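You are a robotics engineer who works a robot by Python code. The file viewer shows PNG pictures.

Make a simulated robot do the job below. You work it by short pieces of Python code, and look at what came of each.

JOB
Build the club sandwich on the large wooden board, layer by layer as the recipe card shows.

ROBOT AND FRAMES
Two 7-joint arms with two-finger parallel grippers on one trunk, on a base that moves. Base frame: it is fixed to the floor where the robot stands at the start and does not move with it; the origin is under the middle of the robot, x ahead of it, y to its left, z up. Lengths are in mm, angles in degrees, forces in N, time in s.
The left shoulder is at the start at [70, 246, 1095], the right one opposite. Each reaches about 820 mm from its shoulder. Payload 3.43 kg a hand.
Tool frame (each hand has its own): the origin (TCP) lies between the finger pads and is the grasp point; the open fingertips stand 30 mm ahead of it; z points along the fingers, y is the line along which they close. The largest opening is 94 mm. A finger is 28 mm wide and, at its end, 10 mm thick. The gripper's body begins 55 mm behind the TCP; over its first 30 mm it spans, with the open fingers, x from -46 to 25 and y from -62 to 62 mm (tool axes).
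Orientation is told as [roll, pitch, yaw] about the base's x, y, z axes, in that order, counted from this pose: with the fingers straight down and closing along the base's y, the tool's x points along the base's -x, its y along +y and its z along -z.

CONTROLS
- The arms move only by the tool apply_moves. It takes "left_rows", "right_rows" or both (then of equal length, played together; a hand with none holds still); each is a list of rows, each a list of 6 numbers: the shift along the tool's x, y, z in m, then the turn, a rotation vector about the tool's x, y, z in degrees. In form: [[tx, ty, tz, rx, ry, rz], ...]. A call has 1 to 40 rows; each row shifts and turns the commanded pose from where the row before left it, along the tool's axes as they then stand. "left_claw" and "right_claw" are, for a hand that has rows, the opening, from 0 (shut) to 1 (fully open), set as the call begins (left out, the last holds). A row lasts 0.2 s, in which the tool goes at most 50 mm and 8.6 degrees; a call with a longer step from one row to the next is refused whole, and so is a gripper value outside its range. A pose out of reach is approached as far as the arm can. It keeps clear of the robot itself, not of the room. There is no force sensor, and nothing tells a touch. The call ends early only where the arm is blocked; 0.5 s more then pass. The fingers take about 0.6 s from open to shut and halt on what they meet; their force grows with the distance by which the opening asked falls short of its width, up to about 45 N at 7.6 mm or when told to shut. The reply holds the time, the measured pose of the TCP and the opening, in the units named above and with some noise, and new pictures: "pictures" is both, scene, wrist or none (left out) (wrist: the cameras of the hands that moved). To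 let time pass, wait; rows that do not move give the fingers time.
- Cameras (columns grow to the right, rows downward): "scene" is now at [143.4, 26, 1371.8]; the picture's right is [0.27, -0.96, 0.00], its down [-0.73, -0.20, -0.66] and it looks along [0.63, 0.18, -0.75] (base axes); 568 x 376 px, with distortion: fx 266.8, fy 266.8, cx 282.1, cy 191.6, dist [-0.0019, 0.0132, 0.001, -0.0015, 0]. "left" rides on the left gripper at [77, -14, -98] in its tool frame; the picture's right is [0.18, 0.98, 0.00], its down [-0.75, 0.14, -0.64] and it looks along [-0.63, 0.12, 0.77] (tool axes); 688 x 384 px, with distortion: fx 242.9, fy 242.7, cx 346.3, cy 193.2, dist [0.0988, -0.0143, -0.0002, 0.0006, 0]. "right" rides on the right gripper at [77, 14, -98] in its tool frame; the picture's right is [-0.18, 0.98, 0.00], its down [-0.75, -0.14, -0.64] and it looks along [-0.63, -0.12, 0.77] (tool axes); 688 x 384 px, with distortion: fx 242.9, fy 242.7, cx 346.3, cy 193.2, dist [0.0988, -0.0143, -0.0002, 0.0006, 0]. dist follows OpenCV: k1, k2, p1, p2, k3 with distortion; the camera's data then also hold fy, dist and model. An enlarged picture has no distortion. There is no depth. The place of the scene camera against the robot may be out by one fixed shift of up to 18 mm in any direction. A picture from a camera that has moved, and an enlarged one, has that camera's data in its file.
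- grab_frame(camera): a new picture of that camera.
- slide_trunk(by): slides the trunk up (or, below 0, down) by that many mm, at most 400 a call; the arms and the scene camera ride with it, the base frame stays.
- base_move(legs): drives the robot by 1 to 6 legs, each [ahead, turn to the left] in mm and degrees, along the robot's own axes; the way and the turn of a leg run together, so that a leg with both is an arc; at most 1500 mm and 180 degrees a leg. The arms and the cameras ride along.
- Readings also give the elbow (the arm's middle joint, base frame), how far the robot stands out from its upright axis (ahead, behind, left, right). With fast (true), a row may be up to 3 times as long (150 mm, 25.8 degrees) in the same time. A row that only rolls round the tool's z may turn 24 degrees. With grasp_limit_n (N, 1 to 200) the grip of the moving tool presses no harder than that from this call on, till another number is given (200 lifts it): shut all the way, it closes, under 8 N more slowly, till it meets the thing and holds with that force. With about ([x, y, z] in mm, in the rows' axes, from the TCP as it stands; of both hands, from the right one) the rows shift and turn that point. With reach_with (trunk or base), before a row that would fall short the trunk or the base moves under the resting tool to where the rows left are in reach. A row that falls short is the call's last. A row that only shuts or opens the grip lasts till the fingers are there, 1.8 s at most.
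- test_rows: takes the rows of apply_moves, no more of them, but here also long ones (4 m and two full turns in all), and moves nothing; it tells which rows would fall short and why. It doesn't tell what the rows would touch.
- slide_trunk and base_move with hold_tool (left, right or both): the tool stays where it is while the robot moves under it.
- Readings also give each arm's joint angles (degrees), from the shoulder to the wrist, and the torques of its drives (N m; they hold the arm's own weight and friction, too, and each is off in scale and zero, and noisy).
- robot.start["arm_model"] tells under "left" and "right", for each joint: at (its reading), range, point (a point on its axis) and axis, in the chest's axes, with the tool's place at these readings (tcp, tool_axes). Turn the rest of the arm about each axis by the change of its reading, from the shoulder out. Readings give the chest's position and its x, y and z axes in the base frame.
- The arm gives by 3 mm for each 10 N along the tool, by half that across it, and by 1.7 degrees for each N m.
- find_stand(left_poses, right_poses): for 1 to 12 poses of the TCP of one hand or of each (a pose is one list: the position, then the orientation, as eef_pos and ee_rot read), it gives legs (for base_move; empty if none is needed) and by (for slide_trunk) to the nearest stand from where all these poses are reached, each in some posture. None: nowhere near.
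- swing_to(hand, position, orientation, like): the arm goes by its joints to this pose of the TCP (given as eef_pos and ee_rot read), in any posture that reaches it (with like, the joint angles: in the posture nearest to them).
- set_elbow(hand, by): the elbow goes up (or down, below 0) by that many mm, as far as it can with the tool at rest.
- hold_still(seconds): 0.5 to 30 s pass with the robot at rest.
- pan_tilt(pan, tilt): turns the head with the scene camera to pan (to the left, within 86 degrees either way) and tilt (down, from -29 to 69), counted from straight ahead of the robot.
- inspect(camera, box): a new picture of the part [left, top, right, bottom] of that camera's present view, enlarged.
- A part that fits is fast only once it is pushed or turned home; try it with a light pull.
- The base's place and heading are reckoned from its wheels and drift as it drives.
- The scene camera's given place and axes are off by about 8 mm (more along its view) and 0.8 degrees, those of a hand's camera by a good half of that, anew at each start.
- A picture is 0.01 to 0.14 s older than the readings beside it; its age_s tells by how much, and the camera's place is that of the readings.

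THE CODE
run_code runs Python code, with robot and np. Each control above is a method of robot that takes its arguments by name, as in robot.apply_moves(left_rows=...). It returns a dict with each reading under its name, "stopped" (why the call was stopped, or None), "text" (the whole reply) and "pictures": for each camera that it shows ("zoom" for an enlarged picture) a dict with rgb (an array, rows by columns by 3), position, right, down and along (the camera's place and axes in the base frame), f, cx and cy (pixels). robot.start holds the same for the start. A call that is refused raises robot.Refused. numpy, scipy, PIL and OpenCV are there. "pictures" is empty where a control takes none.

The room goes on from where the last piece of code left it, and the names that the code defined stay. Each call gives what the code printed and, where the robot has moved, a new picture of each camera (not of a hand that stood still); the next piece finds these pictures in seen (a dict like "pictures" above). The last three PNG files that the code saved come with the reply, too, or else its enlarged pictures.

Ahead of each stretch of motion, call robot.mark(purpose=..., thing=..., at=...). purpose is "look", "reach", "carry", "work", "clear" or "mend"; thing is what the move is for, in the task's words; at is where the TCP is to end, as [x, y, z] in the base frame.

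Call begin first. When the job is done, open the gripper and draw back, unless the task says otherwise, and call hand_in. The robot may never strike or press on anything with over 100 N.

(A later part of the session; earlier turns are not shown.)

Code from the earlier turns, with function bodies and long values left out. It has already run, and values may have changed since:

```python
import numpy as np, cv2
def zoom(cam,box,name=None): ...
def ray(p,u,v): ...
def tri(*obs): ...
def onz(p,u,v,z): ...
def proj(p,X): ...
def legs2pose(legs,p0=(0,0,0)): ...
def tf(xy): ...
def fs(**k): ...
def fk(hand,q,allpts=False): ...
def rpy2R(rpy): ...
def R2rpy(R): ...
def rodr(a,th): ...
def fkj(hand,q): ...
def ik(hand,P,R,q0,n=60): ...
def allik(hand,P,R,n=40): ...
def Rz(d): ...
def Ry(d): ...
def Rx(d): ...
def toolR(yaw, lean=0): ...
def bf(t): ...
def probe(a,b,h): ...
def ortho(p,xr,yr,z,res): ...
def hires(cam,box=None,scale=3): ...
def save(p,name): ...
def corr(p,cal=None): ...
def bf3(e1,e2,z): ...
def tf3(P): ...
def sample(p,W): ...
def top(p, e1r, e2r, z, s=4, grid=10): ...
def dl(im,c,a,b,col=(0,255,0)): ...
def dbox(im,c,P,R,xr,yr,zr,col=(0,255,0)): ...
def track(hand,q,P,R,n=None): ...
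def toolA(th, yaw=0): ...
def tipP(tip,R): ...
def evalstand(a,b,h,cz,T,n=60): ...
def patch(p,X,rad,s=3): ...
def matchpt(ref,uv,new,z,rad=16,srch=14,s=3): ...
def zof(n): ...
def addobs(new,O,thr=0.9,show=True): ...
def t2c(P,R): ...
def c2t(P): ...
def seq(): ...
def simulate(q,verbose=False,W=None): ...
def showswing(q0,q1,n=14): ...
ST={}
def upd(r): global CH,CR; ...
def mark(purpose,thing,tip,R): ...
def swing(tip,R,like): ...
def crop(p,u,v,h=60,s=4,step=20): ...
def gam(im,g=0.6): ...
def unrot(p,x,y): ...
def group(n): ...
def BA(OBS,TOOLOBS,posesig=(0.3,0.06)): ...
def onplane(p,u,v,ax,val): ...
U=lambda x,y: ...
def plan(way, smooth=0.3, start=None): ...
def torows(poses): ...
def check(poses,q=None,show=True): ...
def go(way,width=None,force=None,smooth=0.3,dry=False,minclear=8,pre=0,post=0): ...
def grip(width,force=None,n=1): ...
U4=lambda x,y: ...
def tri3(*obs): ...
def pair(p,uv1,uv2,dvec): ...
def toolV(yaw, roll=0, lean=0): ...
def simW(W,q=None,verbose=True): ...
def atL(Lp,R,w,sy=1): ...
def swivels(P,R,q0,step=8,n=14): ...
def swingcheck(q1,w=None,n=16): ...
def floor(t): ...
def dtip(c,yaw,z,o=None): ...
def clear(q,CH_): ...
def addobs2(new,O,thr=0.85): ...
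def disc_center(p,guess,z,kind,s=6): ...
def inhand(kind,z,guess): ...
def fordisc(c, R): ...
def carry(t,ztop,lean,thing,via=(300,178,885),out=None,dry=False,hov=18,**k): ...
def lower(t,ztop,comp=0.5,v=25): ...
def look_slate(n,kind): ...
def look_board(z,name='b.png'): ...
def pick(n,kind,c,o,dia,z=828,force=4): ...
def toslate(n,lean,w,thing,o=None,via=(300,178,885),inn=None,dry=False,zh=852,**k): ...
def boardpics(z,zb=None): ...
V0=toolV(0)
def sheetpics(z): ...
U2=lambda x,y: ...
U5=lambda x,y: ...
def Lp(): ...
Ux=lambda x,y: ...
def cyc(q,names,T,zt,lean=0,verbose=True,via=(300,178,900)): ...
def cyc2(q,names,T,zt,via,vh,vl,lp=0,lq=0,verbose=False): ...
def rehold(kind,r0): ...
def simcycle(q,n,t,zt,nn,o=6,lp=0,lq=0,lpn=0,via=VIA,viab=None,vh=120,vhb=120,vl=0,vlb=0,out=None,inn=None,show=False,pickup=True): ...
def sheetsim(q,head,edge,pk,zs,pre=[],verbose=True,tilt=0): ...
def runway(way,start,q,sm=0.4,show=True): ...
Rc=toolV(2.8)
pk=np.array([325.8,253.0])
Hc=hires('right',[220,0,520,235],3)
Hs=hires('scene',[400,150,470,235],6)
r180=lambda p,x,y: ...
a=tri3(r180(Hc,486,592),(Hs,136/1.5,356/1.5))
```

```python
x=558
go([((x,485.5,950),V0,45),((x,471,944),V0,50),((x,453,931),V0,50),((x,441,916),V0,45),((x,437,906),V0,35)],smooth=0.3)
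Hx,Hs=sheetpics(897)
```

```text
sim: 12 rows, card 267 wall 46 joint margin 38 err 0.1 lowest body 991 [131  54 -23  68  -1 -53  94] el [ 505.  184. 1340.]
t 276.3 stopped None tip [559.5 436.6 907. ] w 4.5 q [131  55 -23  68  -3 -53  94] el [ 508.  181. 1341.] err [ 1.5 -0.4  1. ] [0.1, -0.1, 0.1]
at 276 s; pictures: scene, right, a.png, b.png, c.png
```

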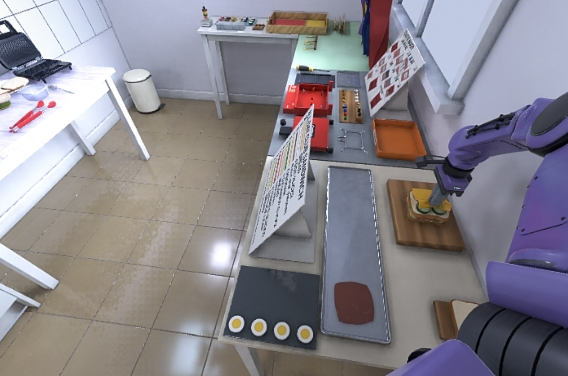

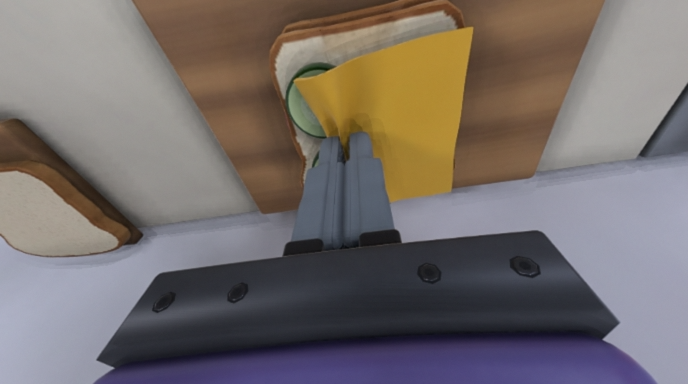

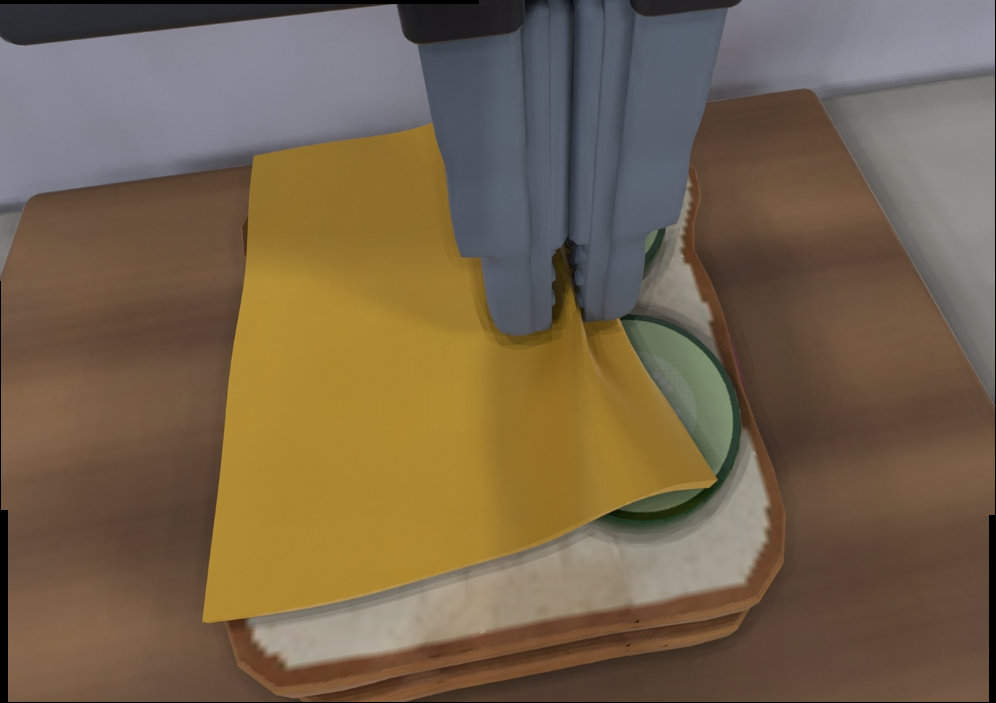

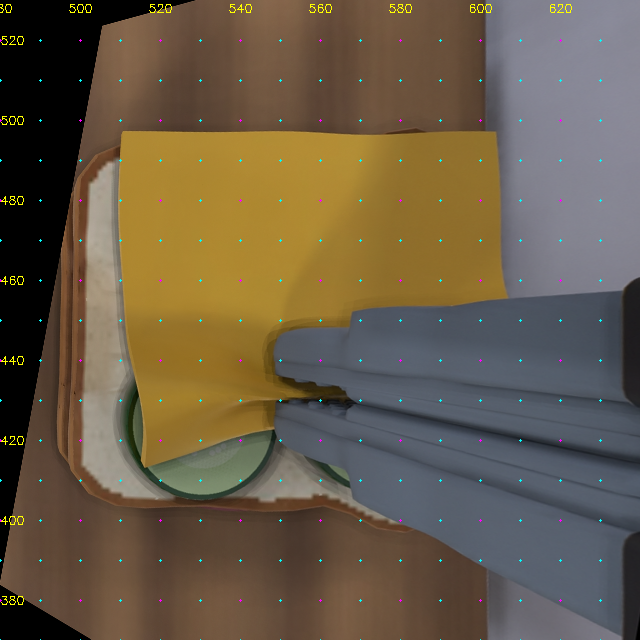

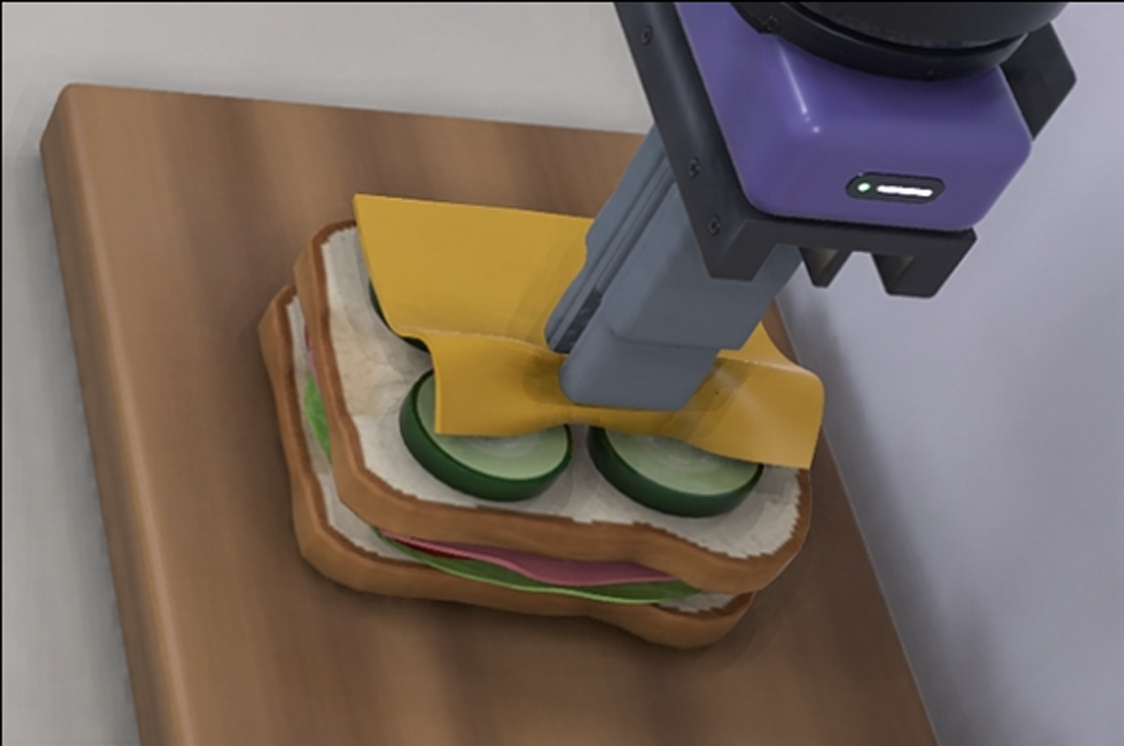

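```python
mark('clear','cheddar',(558,430,930),V0)
grip(34,n=2)
Hx,Hs=sheetpics(897)
```

```text
t 277.1 stopped None tip [559.6 436.6 906.7] w 34.4 q [131  55 -23  68  -3 -53  94] el [ 506.  184. 1340.] err [ 1.6 -0.5  0.7] [0.1, -0.1, 0.1]
at 277 s; pictures: scene, right, a.png, b.png, c.png
```

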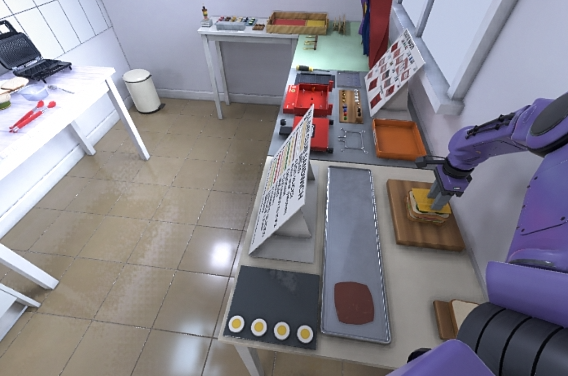

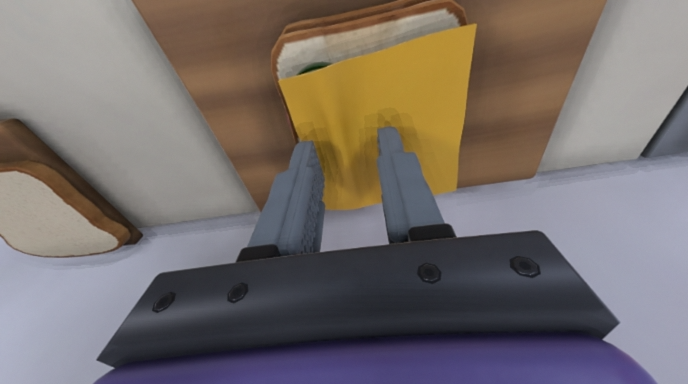

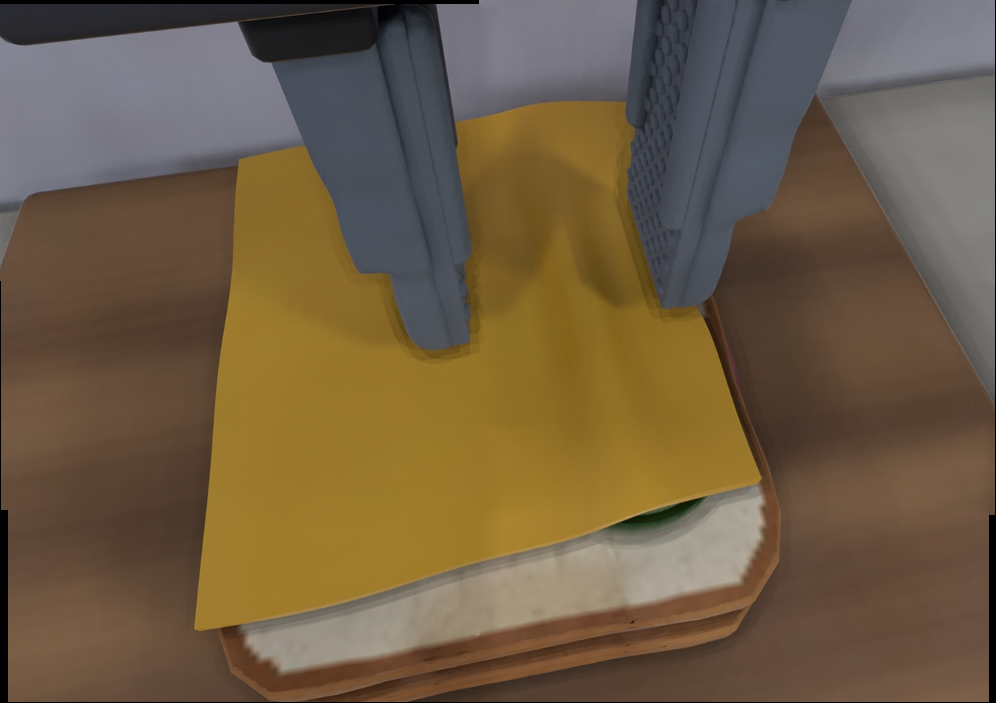

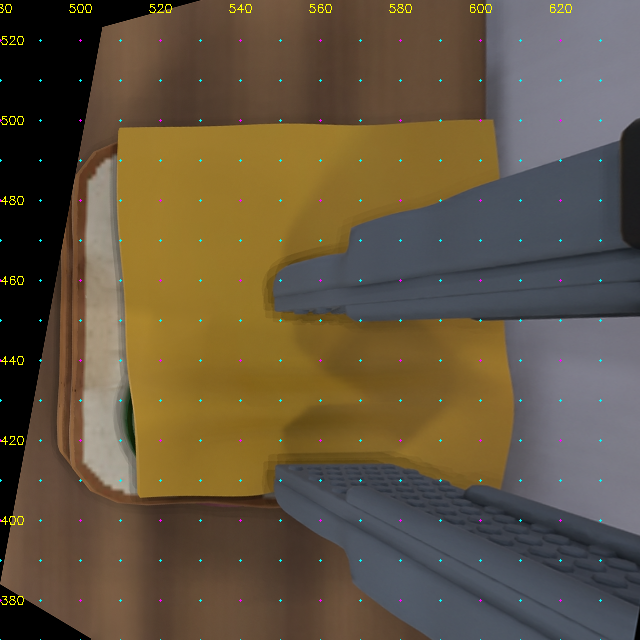

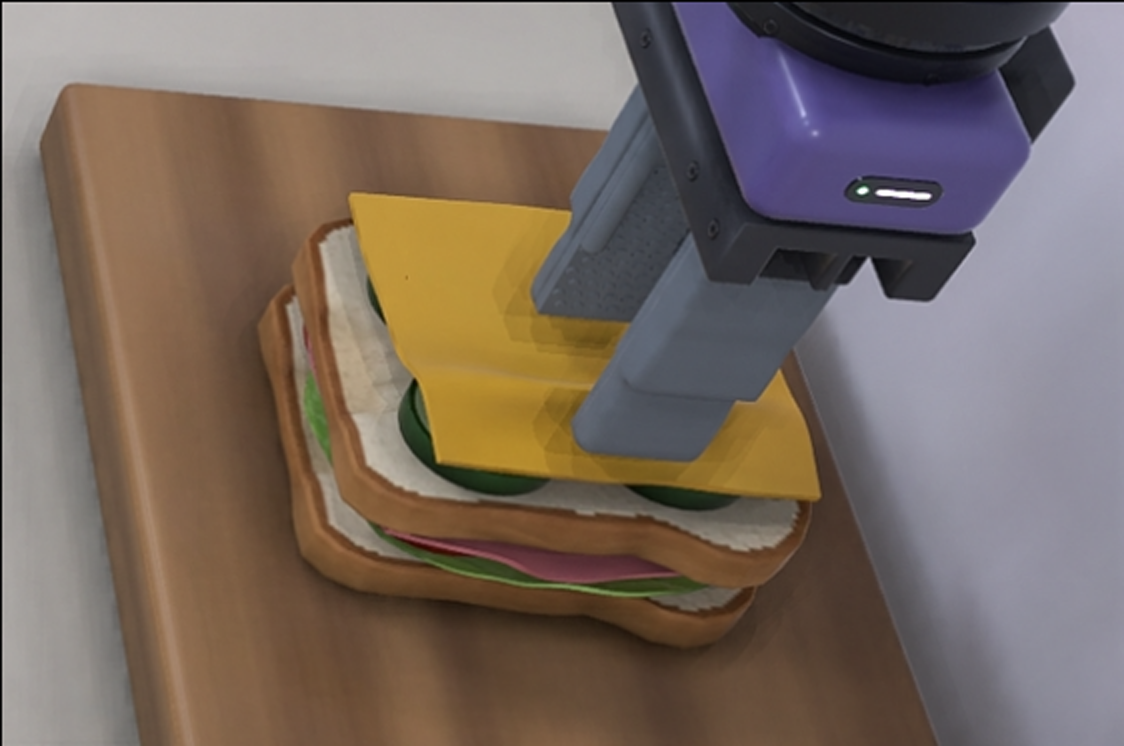

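```python
STACK=903
cb=np.array([324.7,135.]);ang=np.radians(6.7);ex=np.array([np.cos(ang),np.sin(ang)]);ey=np.array([-np.sin(ang),np.cos(ang)])
for nm,yaw,u,half,endyaw in [('near',6.7,-ey,54,0),('far',6.7,ey,54,0),('+e1',96.7,ex,50.5,0),('-e1',96.7,-ex,50.5,0)]:
    print(nm);R=toolV(yaw);pk=cb+u*(half-24)
    st=(ST['cP'],ST['cR']);q=ST['q']
    st,q,w=runway([((556,430,928),V0,80),((500,360,935),toolV(yaw*0.2),150),((pk[0]+10,pk[1]+40,862),R,190),((*pk,845),R,80)],st,q)
    st,q,w=runway([((*pk,824),R,30)],st,q)
    if nm=='far': peel=[((*(pk-u*3),850),R,70),((*(pk+[3,0]),880),R,100),((*(pk+[15,50]),915),R,130)]
    elif nm=='near': peel=[((*(pk-u*8),850),R,70),((*(pk-u*45),885),R,100),((*(pk-u*100+[15,0]),918),R,130)]
    else: peel=[((*(pk-u*6),850),R,70),((*(pk-u*30+[0,15]),885),R,100),((*(pk-u*40+[0,70]),912),R,130)]
    st,q,w=runway(peel+[((450,400,988),toolV(yaw*0.3),170),((556,490 if nm in('near','+e1') else 410,988),V0,130)],st,q)
```

```text
near
sim: 17 rows, card 94 wall 46 joint margin 3 err 0.2 lowest body 930 [125  12 -10 141  -8  19 102] el [ 299.  167. 1394.]
sim: 6 rows, card 124 wall 258 joint margin 3 err 0.0 lowest body 909 [120  13  -9 138  -9  22 101] el [ 295.  178. 1370.]
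sim: 22 rows, card 44 wall 48 joint margin 4 err 0.3 lowest body 913 [128  52 -19  51   8 -73  99] el [ 489.  188. 1339.]
far
sim: 16 rows, card 70 wall 46 joint margin 12 err 0.3 lowest body 930 [127  15 -12 132  -9   7 105] el [ 316.  169. 1401.]
sim: 6 rows, card 80 wall 250 joint margin 13 err 0.0 lowest body 909 [122  16 -11 129  -9   9 105] el [ 311.  179. 1379.]
sim: 19 rows, card 50 wall 48 joint margin 9 err 0.3 lowest body 913 [151  46 -38  81  -1 -56  96] el [ 505.  147. 1410.]
+e1
sim: 20 rows, card 137 wall 46 joint margin 7 err 0.3 lowest body 930 [123   5 -18 137 -48  20  52] el [ 270.  156. 1390.]
sim: 6 rows, card 128 wall 253 joint margin 7 err 0.0 lowest body 909 [118   5 -17 134 -47  23  51] el [ 259.  163. 1366.]
sim: 23 rows, card 89 wall 48 joint margin 6 err 0.3 lowest body 913 [128  51 -20  51   8 -73  99] el [ 488.  189. 1339.]
-e1
sim: 20 rows, card 92 wall 46 joint margin 9 err 0.3 lowest body 930 [124  -2 -10 135 -45  16  61] el [ 237.  132. 1395.]
sim: 6 rows, card 99 wall 290 joint margin 9 err 0.0 lowest body 909 [119  -3 -10 132 -44  19  60] el [ 224.  137. 1371.]
sim: 22 rows, card 100 wall 48 joint margin 6 err 0.3 lowest body 913 [151  46 -38  81  -1 -56  95] el [ 504.  147. 1410.]
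at 277 s; pictures: none, as the robot has not moved
```

```python
Rb=toolV(96.7);pk=cb+ex*(50.5-24)
mark('reach','roast beef',(*pk,824),Rb)
go([((558,432,928),V0,80),((500,360,935),toolV(20),150),((pk[0]+10,pk[1]+40,862),Rb,190),((*pk,846),Rb,80)],smooth=0.45,width=30)
Hb=hires('right',[220,0,560,235],3);save(np.rot90(Hb['rgb'],2).copy(),'a.png');save(top(Hb,(255,405),(65,205),825.2,5),'b.png')
Hs=hires('scene',[398,175,460,230],6);save(cv2.resize(Hs['rgb'],None,fx=2,fy=2,interpolation=cv2.INTER_CUBIC),'c.png')
```

```text
sim: 20 rows, card 137 wall 46 joint margin 7 err 0.3 lowest body 931 [124   6 -18 137 -49  20  52] el [ 271.  156. 1391.]
t 281.6 stopped None tip [351.  138.2 846.1] w 30.5 q [123   6 -18 137 -48  21  51] el [ 271.  156. 1391.] err [-0.  -0.   0.1] [0.2, 0.02, -0.4]
at 282 s; pictures: scene, right, a.png, b.png, c.png
```

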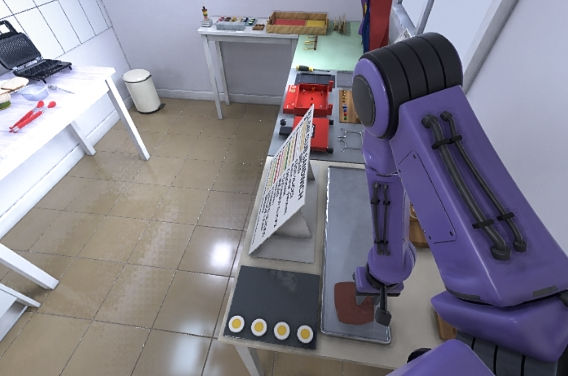

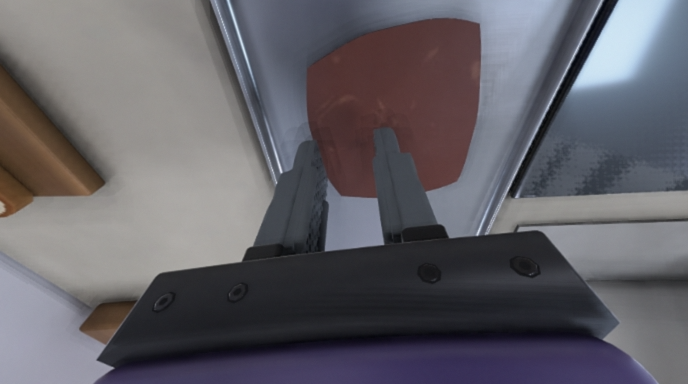

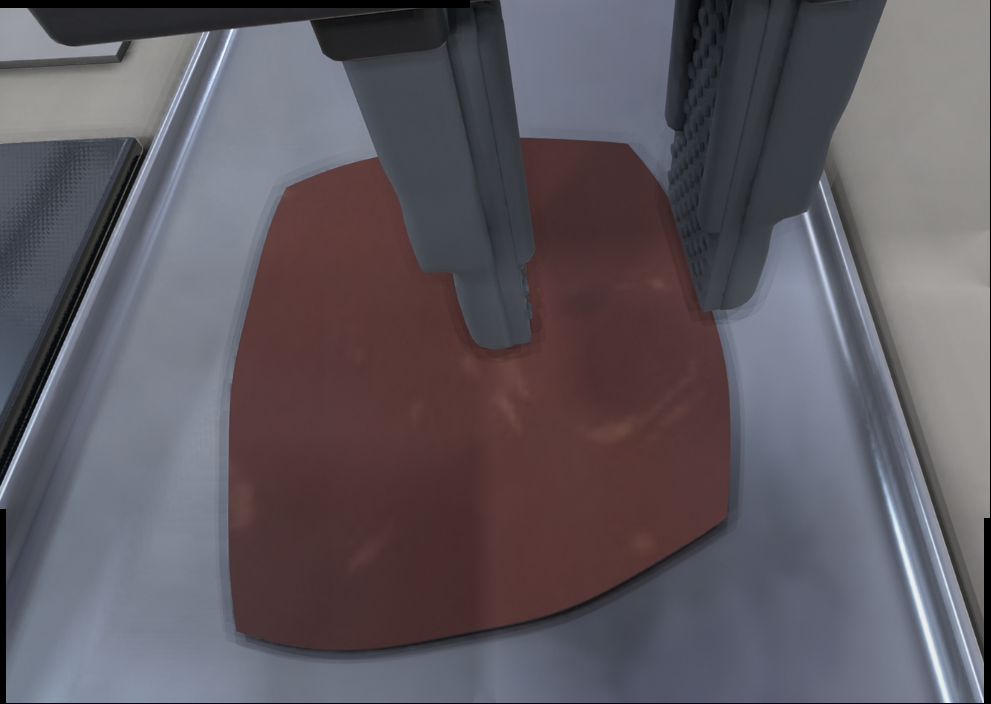

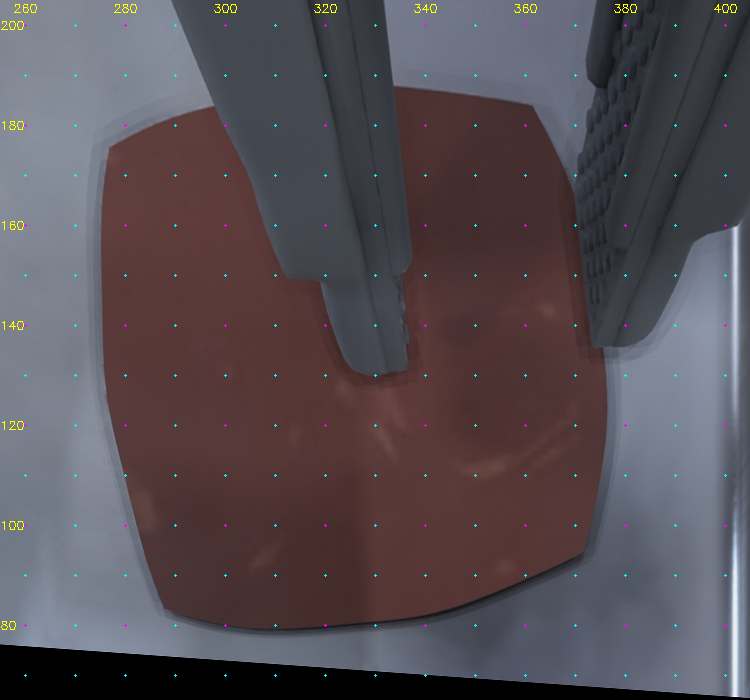

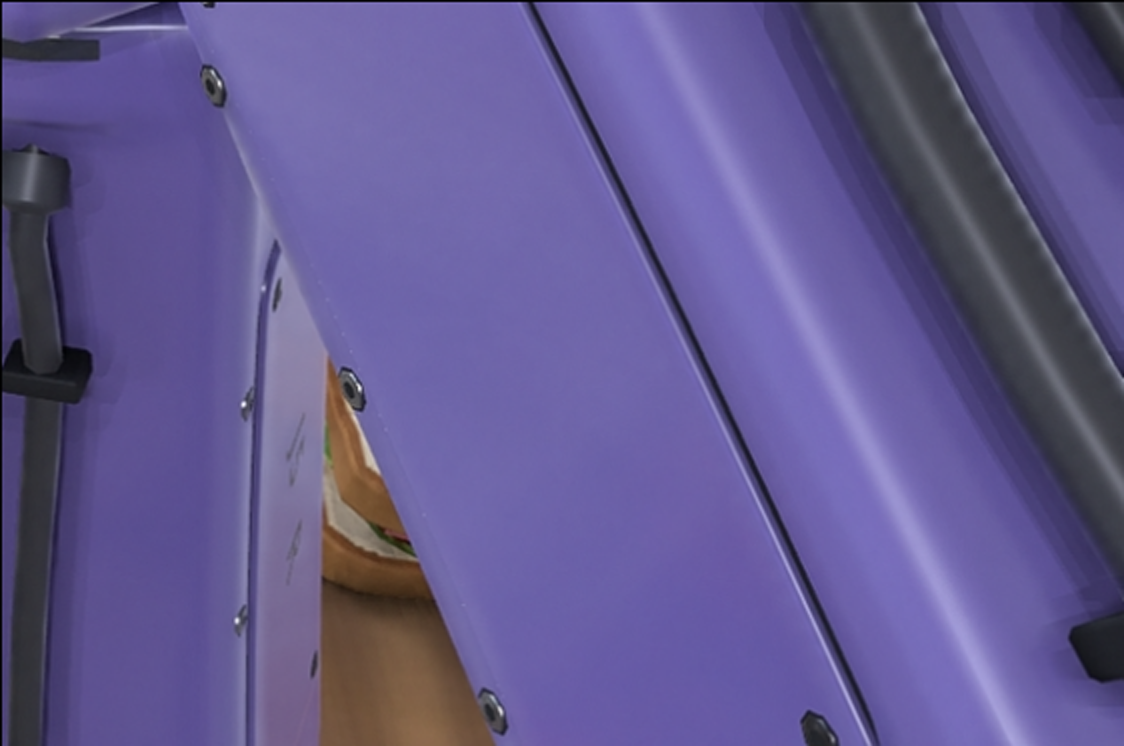

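```python
pk=np.array([350.0,137.3])
go([((*pk,832),Rb,45),((*pk,822.6),Rb,20)],force=6,smooth=0.25)
if ST['P'][2]-30<826.3: grip(0,force=6)
Hc=hires('right',[270,20,470,200],4);save(np.rot90(Hc['rgb'],2).copy(),'a.png')
```

```text
sim: 6 rows, card 128 wall 253 joint margin 7 err 0.0 lowest body 908 [118   5 -17 134 -46  23  50] el [ 259.  163. 1365.]
t 283.2 stopped None tip [351.5 137.7 825.7] w 30.5 q [118   4 -17 134 -47  24  51] el [ 254.  161. 1364.] err [1.5 0.2 3.1] [0.41, -0.05, -0.3]
t 285.0 stopped None tip [349.9 136.7 826.2] w 11.2 q [118   4 -17 134 -47  24  51] el [ 254.  161. 1364.] err [-0.1 -0.8  3.6] [0.3, 0.03, -0.3]
at 285 s; pictures: scene, right, a.png
```

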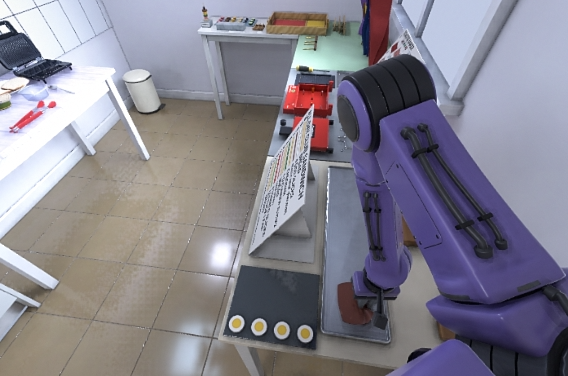

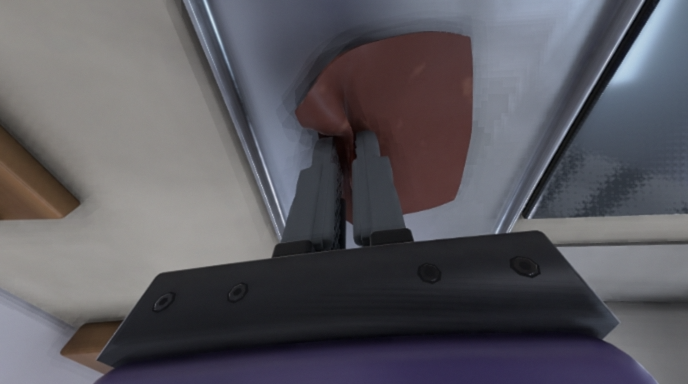

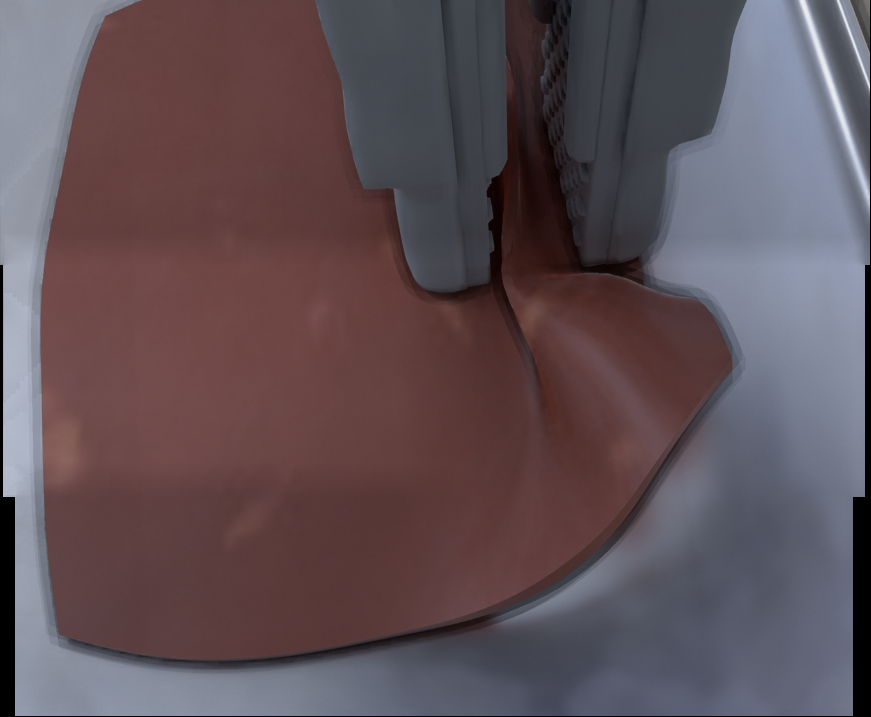

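```python
go([((*pk,824.2),Rb,10)],width=0,force=10,smooth=0.05,post=2)
Hc=hires('right',[270,20,470,200],4);save(np.rot90(Hc['rgb'],2).copy(),'a.png')
```

```text
sim: 2 rows, card 126 wall 254 joint margin 10 err 0.0 lowest body 908 [117   4 -17 134 -47  24  51] el [ 254.  163. 1365.]
t 285.8 stopped None tip [349.6 136.9 826.4] w 3.5 q [118   4 -17 134 -47  24  51] el [ 255.  161. 1367.] err [-0.3 -0.5  2.2] [0.19, 0.12, -0.2]
at 286 s; pictures: scene, right, a.png
```

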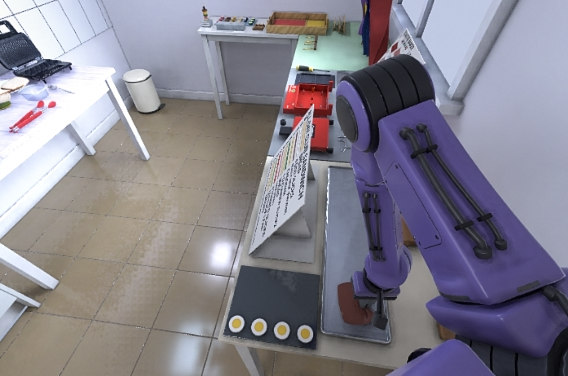

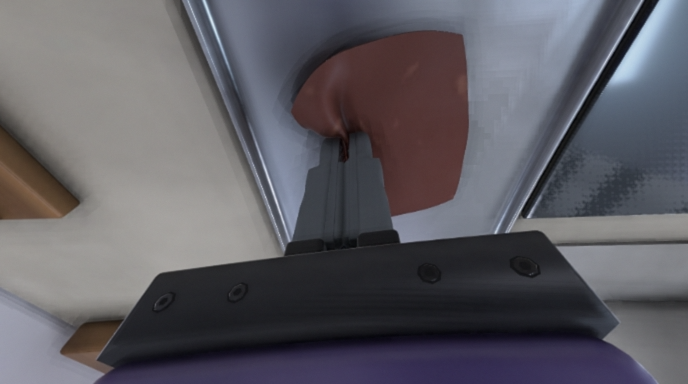

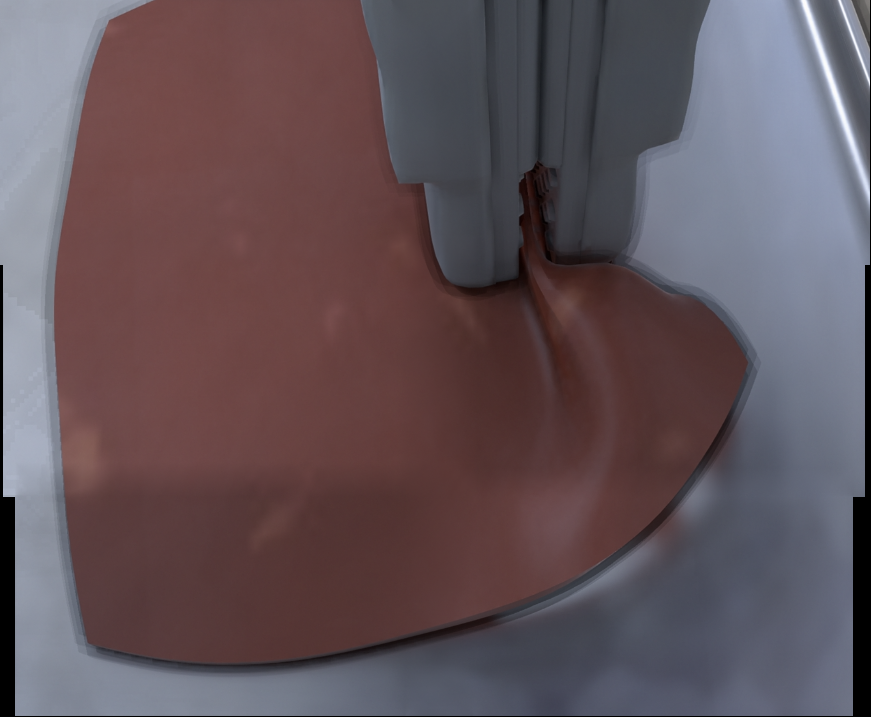

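```python
mark('carry','roast beef',(557,436,910),V0)
u=ex
way=[((*(pk-u*5),850),Rb,55),((*(pk-u*28+[0,12]),885),Rb,85),((*(pk-u*36+[0,60]),915),toolV(92),110),((365,290,950),toolV(62),130),((450,400,988),toolV(28),140),((535,474,985),toolV(2),130),((557,490,982),V0,70)]
r=go(way,smooth=0.5,post=3,force=8)
Hc=hires('right',[220,0,520,235],3);save(np.rot90(Hc['rgb'],2).copy(),'a.png')
Hs=hires('scene',[400,150,470,235],6);save(cv2.resize(Hs['rgb'],None,fx=1.5,fy=1.5,interpolation=cv2.INTER_CUBIC),'c.png')
```

```text
sim: 26 rows, card 94 wall 47 joint margin 5 err 0.3 lowest body 912 [126  52 -19  51   8 -72  98] el [ 489.  190. 1336.]
t 291.7 stopped None tip [556.4 490.2 981.5] w 3.8 q [126  52 -19  51   8 -72  98] el [ 489.  192. 1337.] err [-0.6  0.2 -0.5] [-0.1, 0.1, 0.2]
at 292 s; pictures: scene, right, a.png, c.png
```

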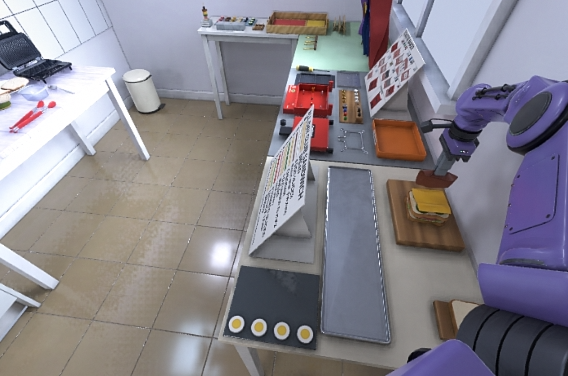

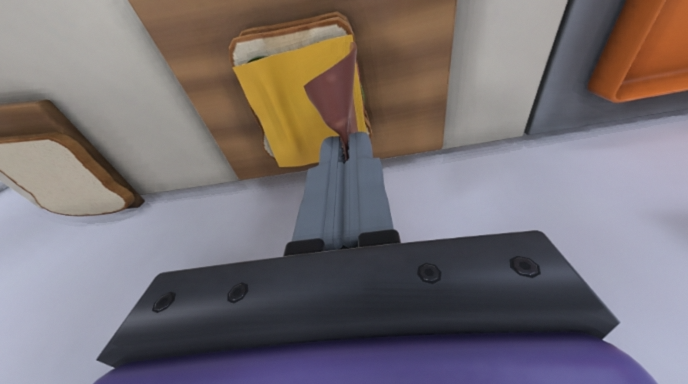

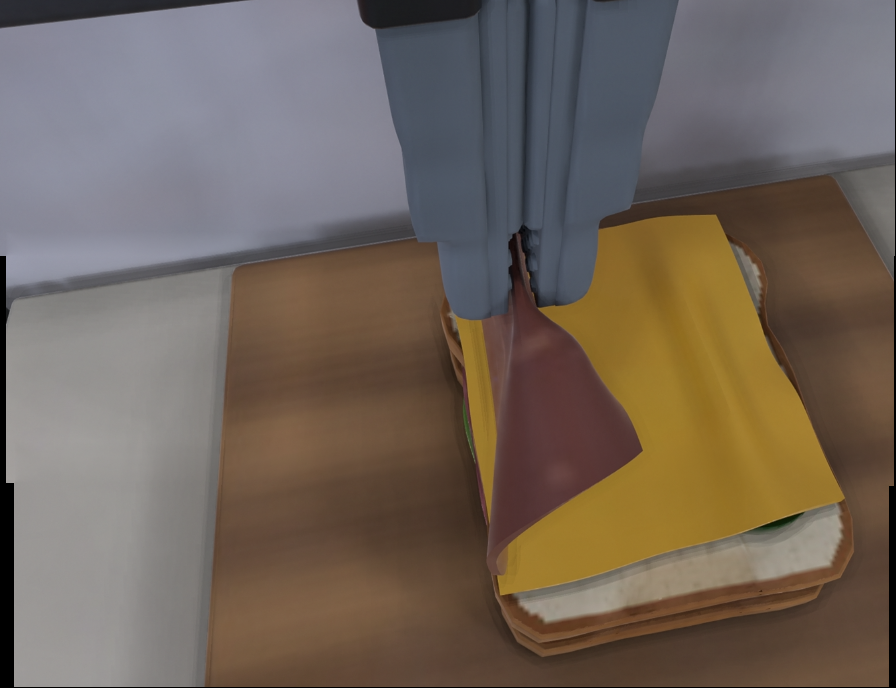

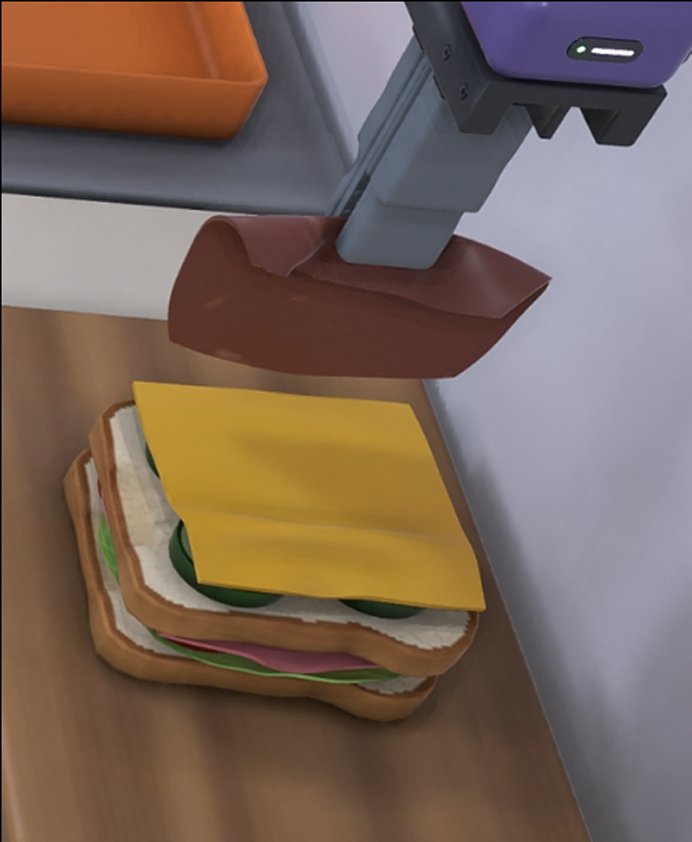

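```python
print('low corner',tri3(r180(Hc,503,572),(Hs,170/1.5,341/1.5)),tri3(r180(Hc,508,540),(Hs,170/1.5,341/1.5)))
print('flap corner',tri3(r180(Hc,643,450),(Hs,288/1.5,276/1.5)))
for e2 in (493,496,499):
    print(e2,[np.round(onplane(Hs,u/1.5,v/1.5,1,e2),1) for u,v in [(170,341),(250,366),(330,376),(453,378),(550,279),(212,217)]])
print('ched corners',tri3(r180(Hc,500,594),(Hs,134/1.5,382/1.5)),tri3(r180(Hc,844,498),(Hs,198/1.5,581/1.5)),tri3(r180(Hc,716,215),(Hs,485/1.5,608/1.5)))
print(ST['P']+30*ST['R'][:,2])
```

```text
low corner (array([512.8, 497.2, 919.5]), [1.6, 1.6]) (array([515.7, 496.1, 920.1]), [1.6, 1.6])
flap corner (array([520.6, 471.4, 978.1]), [4.8, 4.8])
493 [array([512.3, 493. , 923.3]), array([542.2, 493. , 914.9]), array([569.5, 493. , 913.7]), array([608.3, 493. , 918.4]), array([617.3, 493. , 968. ]), array([504.9, 493. , 981.7])]
496 [array([513.9, 496. , 920.4]), array([543.9, 496. , 911.9]), array([571.3, 496. , 910.7]), array([610.4, 496. , 915.4]), array([619.4, 496. , 965.3]), array([506.5, 496. , 979.1])]
499 [array([515.4, 499. , 917.5]), array([545.7, 499. , 909. ]), array([573.2, 499. , 907.8]), array([612.4, 499. , 912.5]), array([621.5, 499. , 962.6]), array([508. , 499. , 976.5])]
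ched corners (array([510.5, 498.8, 895.8]), [0.2, 0.2]) (array([514.7, 406.6, 897.7]), [0.3, 0.3]) (array([605.7, 408.3, 897.1]), [0.3, 0.3])
[556.4 490.2 981.5]
at 292 s; pictures: none, as the robot has not moved
```

```python
x=553.5
go([((x,495,966.5),V0,40),((x,481,959.5),V0,50),((x,462,945),V0,50),((x,444,926),V0,50),((x,432.5,910),V0,40)],smooth=0.3)
Hx,Hs=sheetpics(899)
```

```text
sim: 13 rows, card 264 wall 48 joint margin 38 err 0.1 lowest body 995 [132  52 -25  71   1 -52  93] el [ 499.  183. 1348.]
t 294.8 stopped None tip [553.3 433.  910.8] w 3.8 q [131  52 -26  70   2 -52  92] el [ 496.  181. 1350.] err [-0.2  0.5  0.8] [-0.0, 0.1, 0.2]
at 295 s; pictures: scene, right, a.png, b.png, c.png
```

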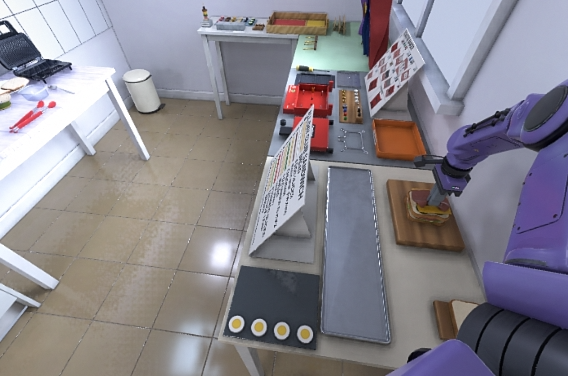

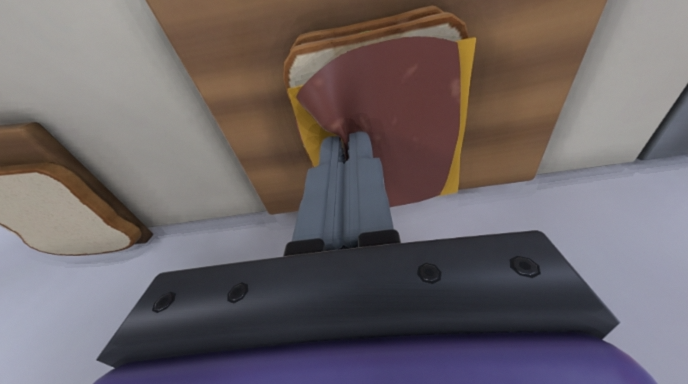

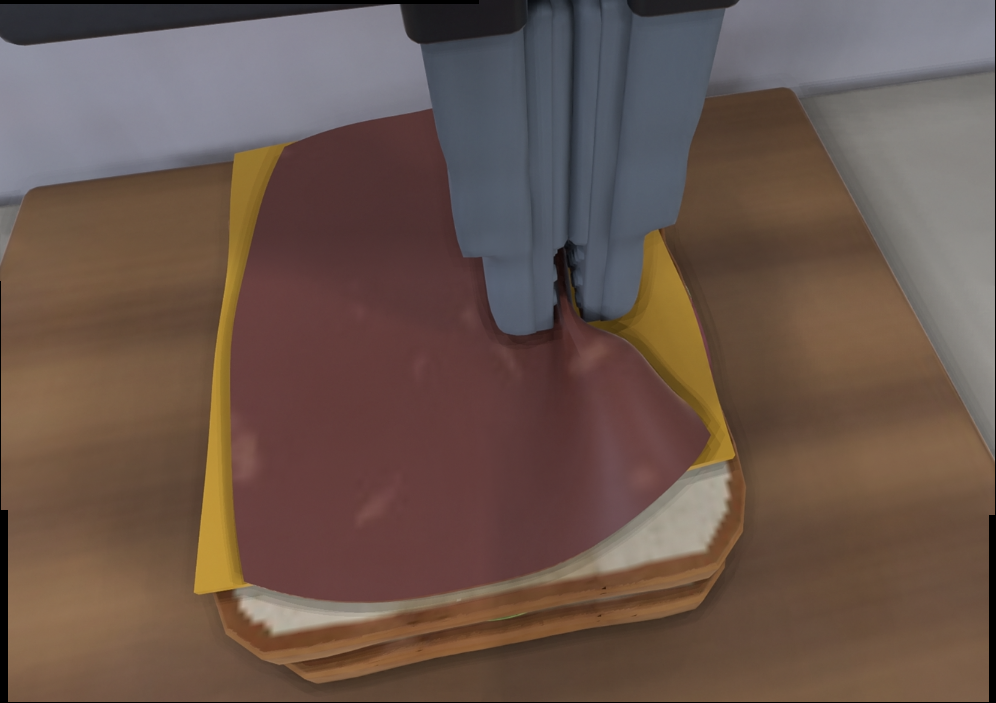

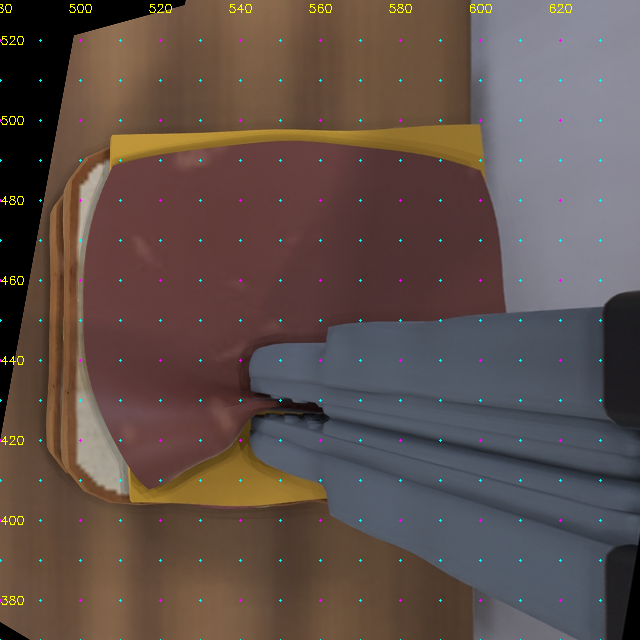

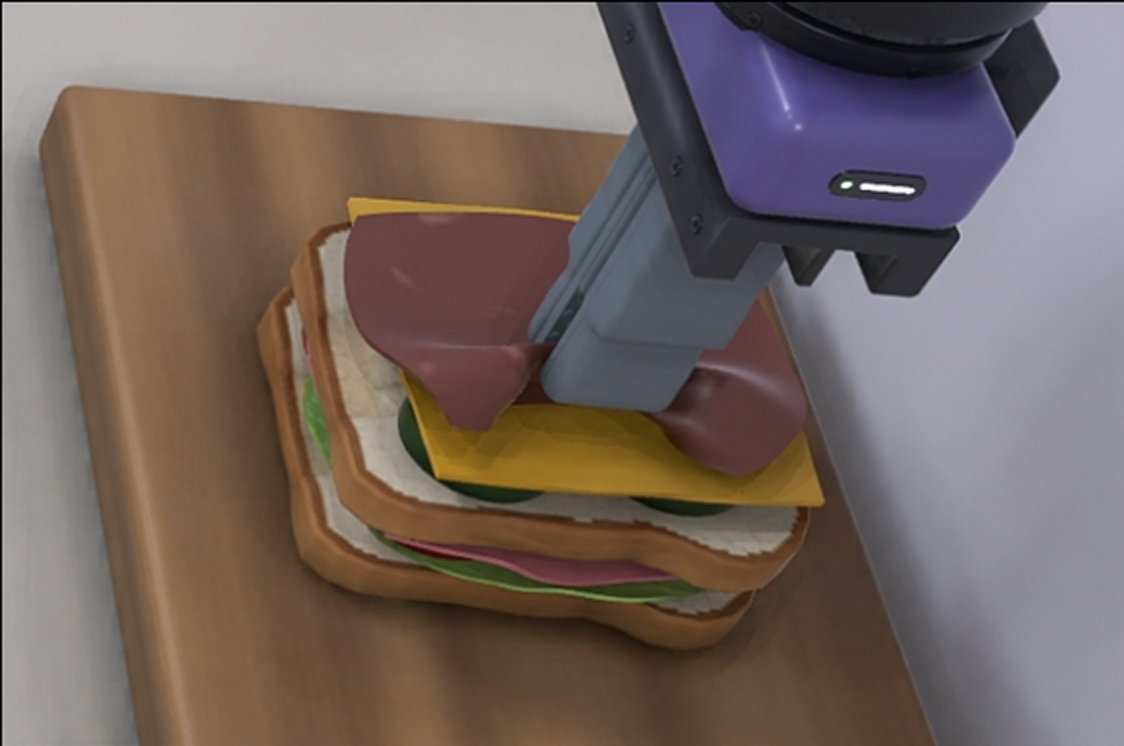

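```python
mark('clear','roast beef',(553,430,935),V0)
grip(45.5,n=2)
Hx,Hs=sheetpics(899)
```

```text
t 295.5 stopped None tip [553.3 432.9 910.5] w 45.9 q [131  52 -26  70   2 -52  92] el [ 496.  181. 1350.] err [-0.2  0.5  0.5] [-0.1, 0.1, 0.2]
at 296 s; pictures: scene, right, a.png, b.png, c.png
```

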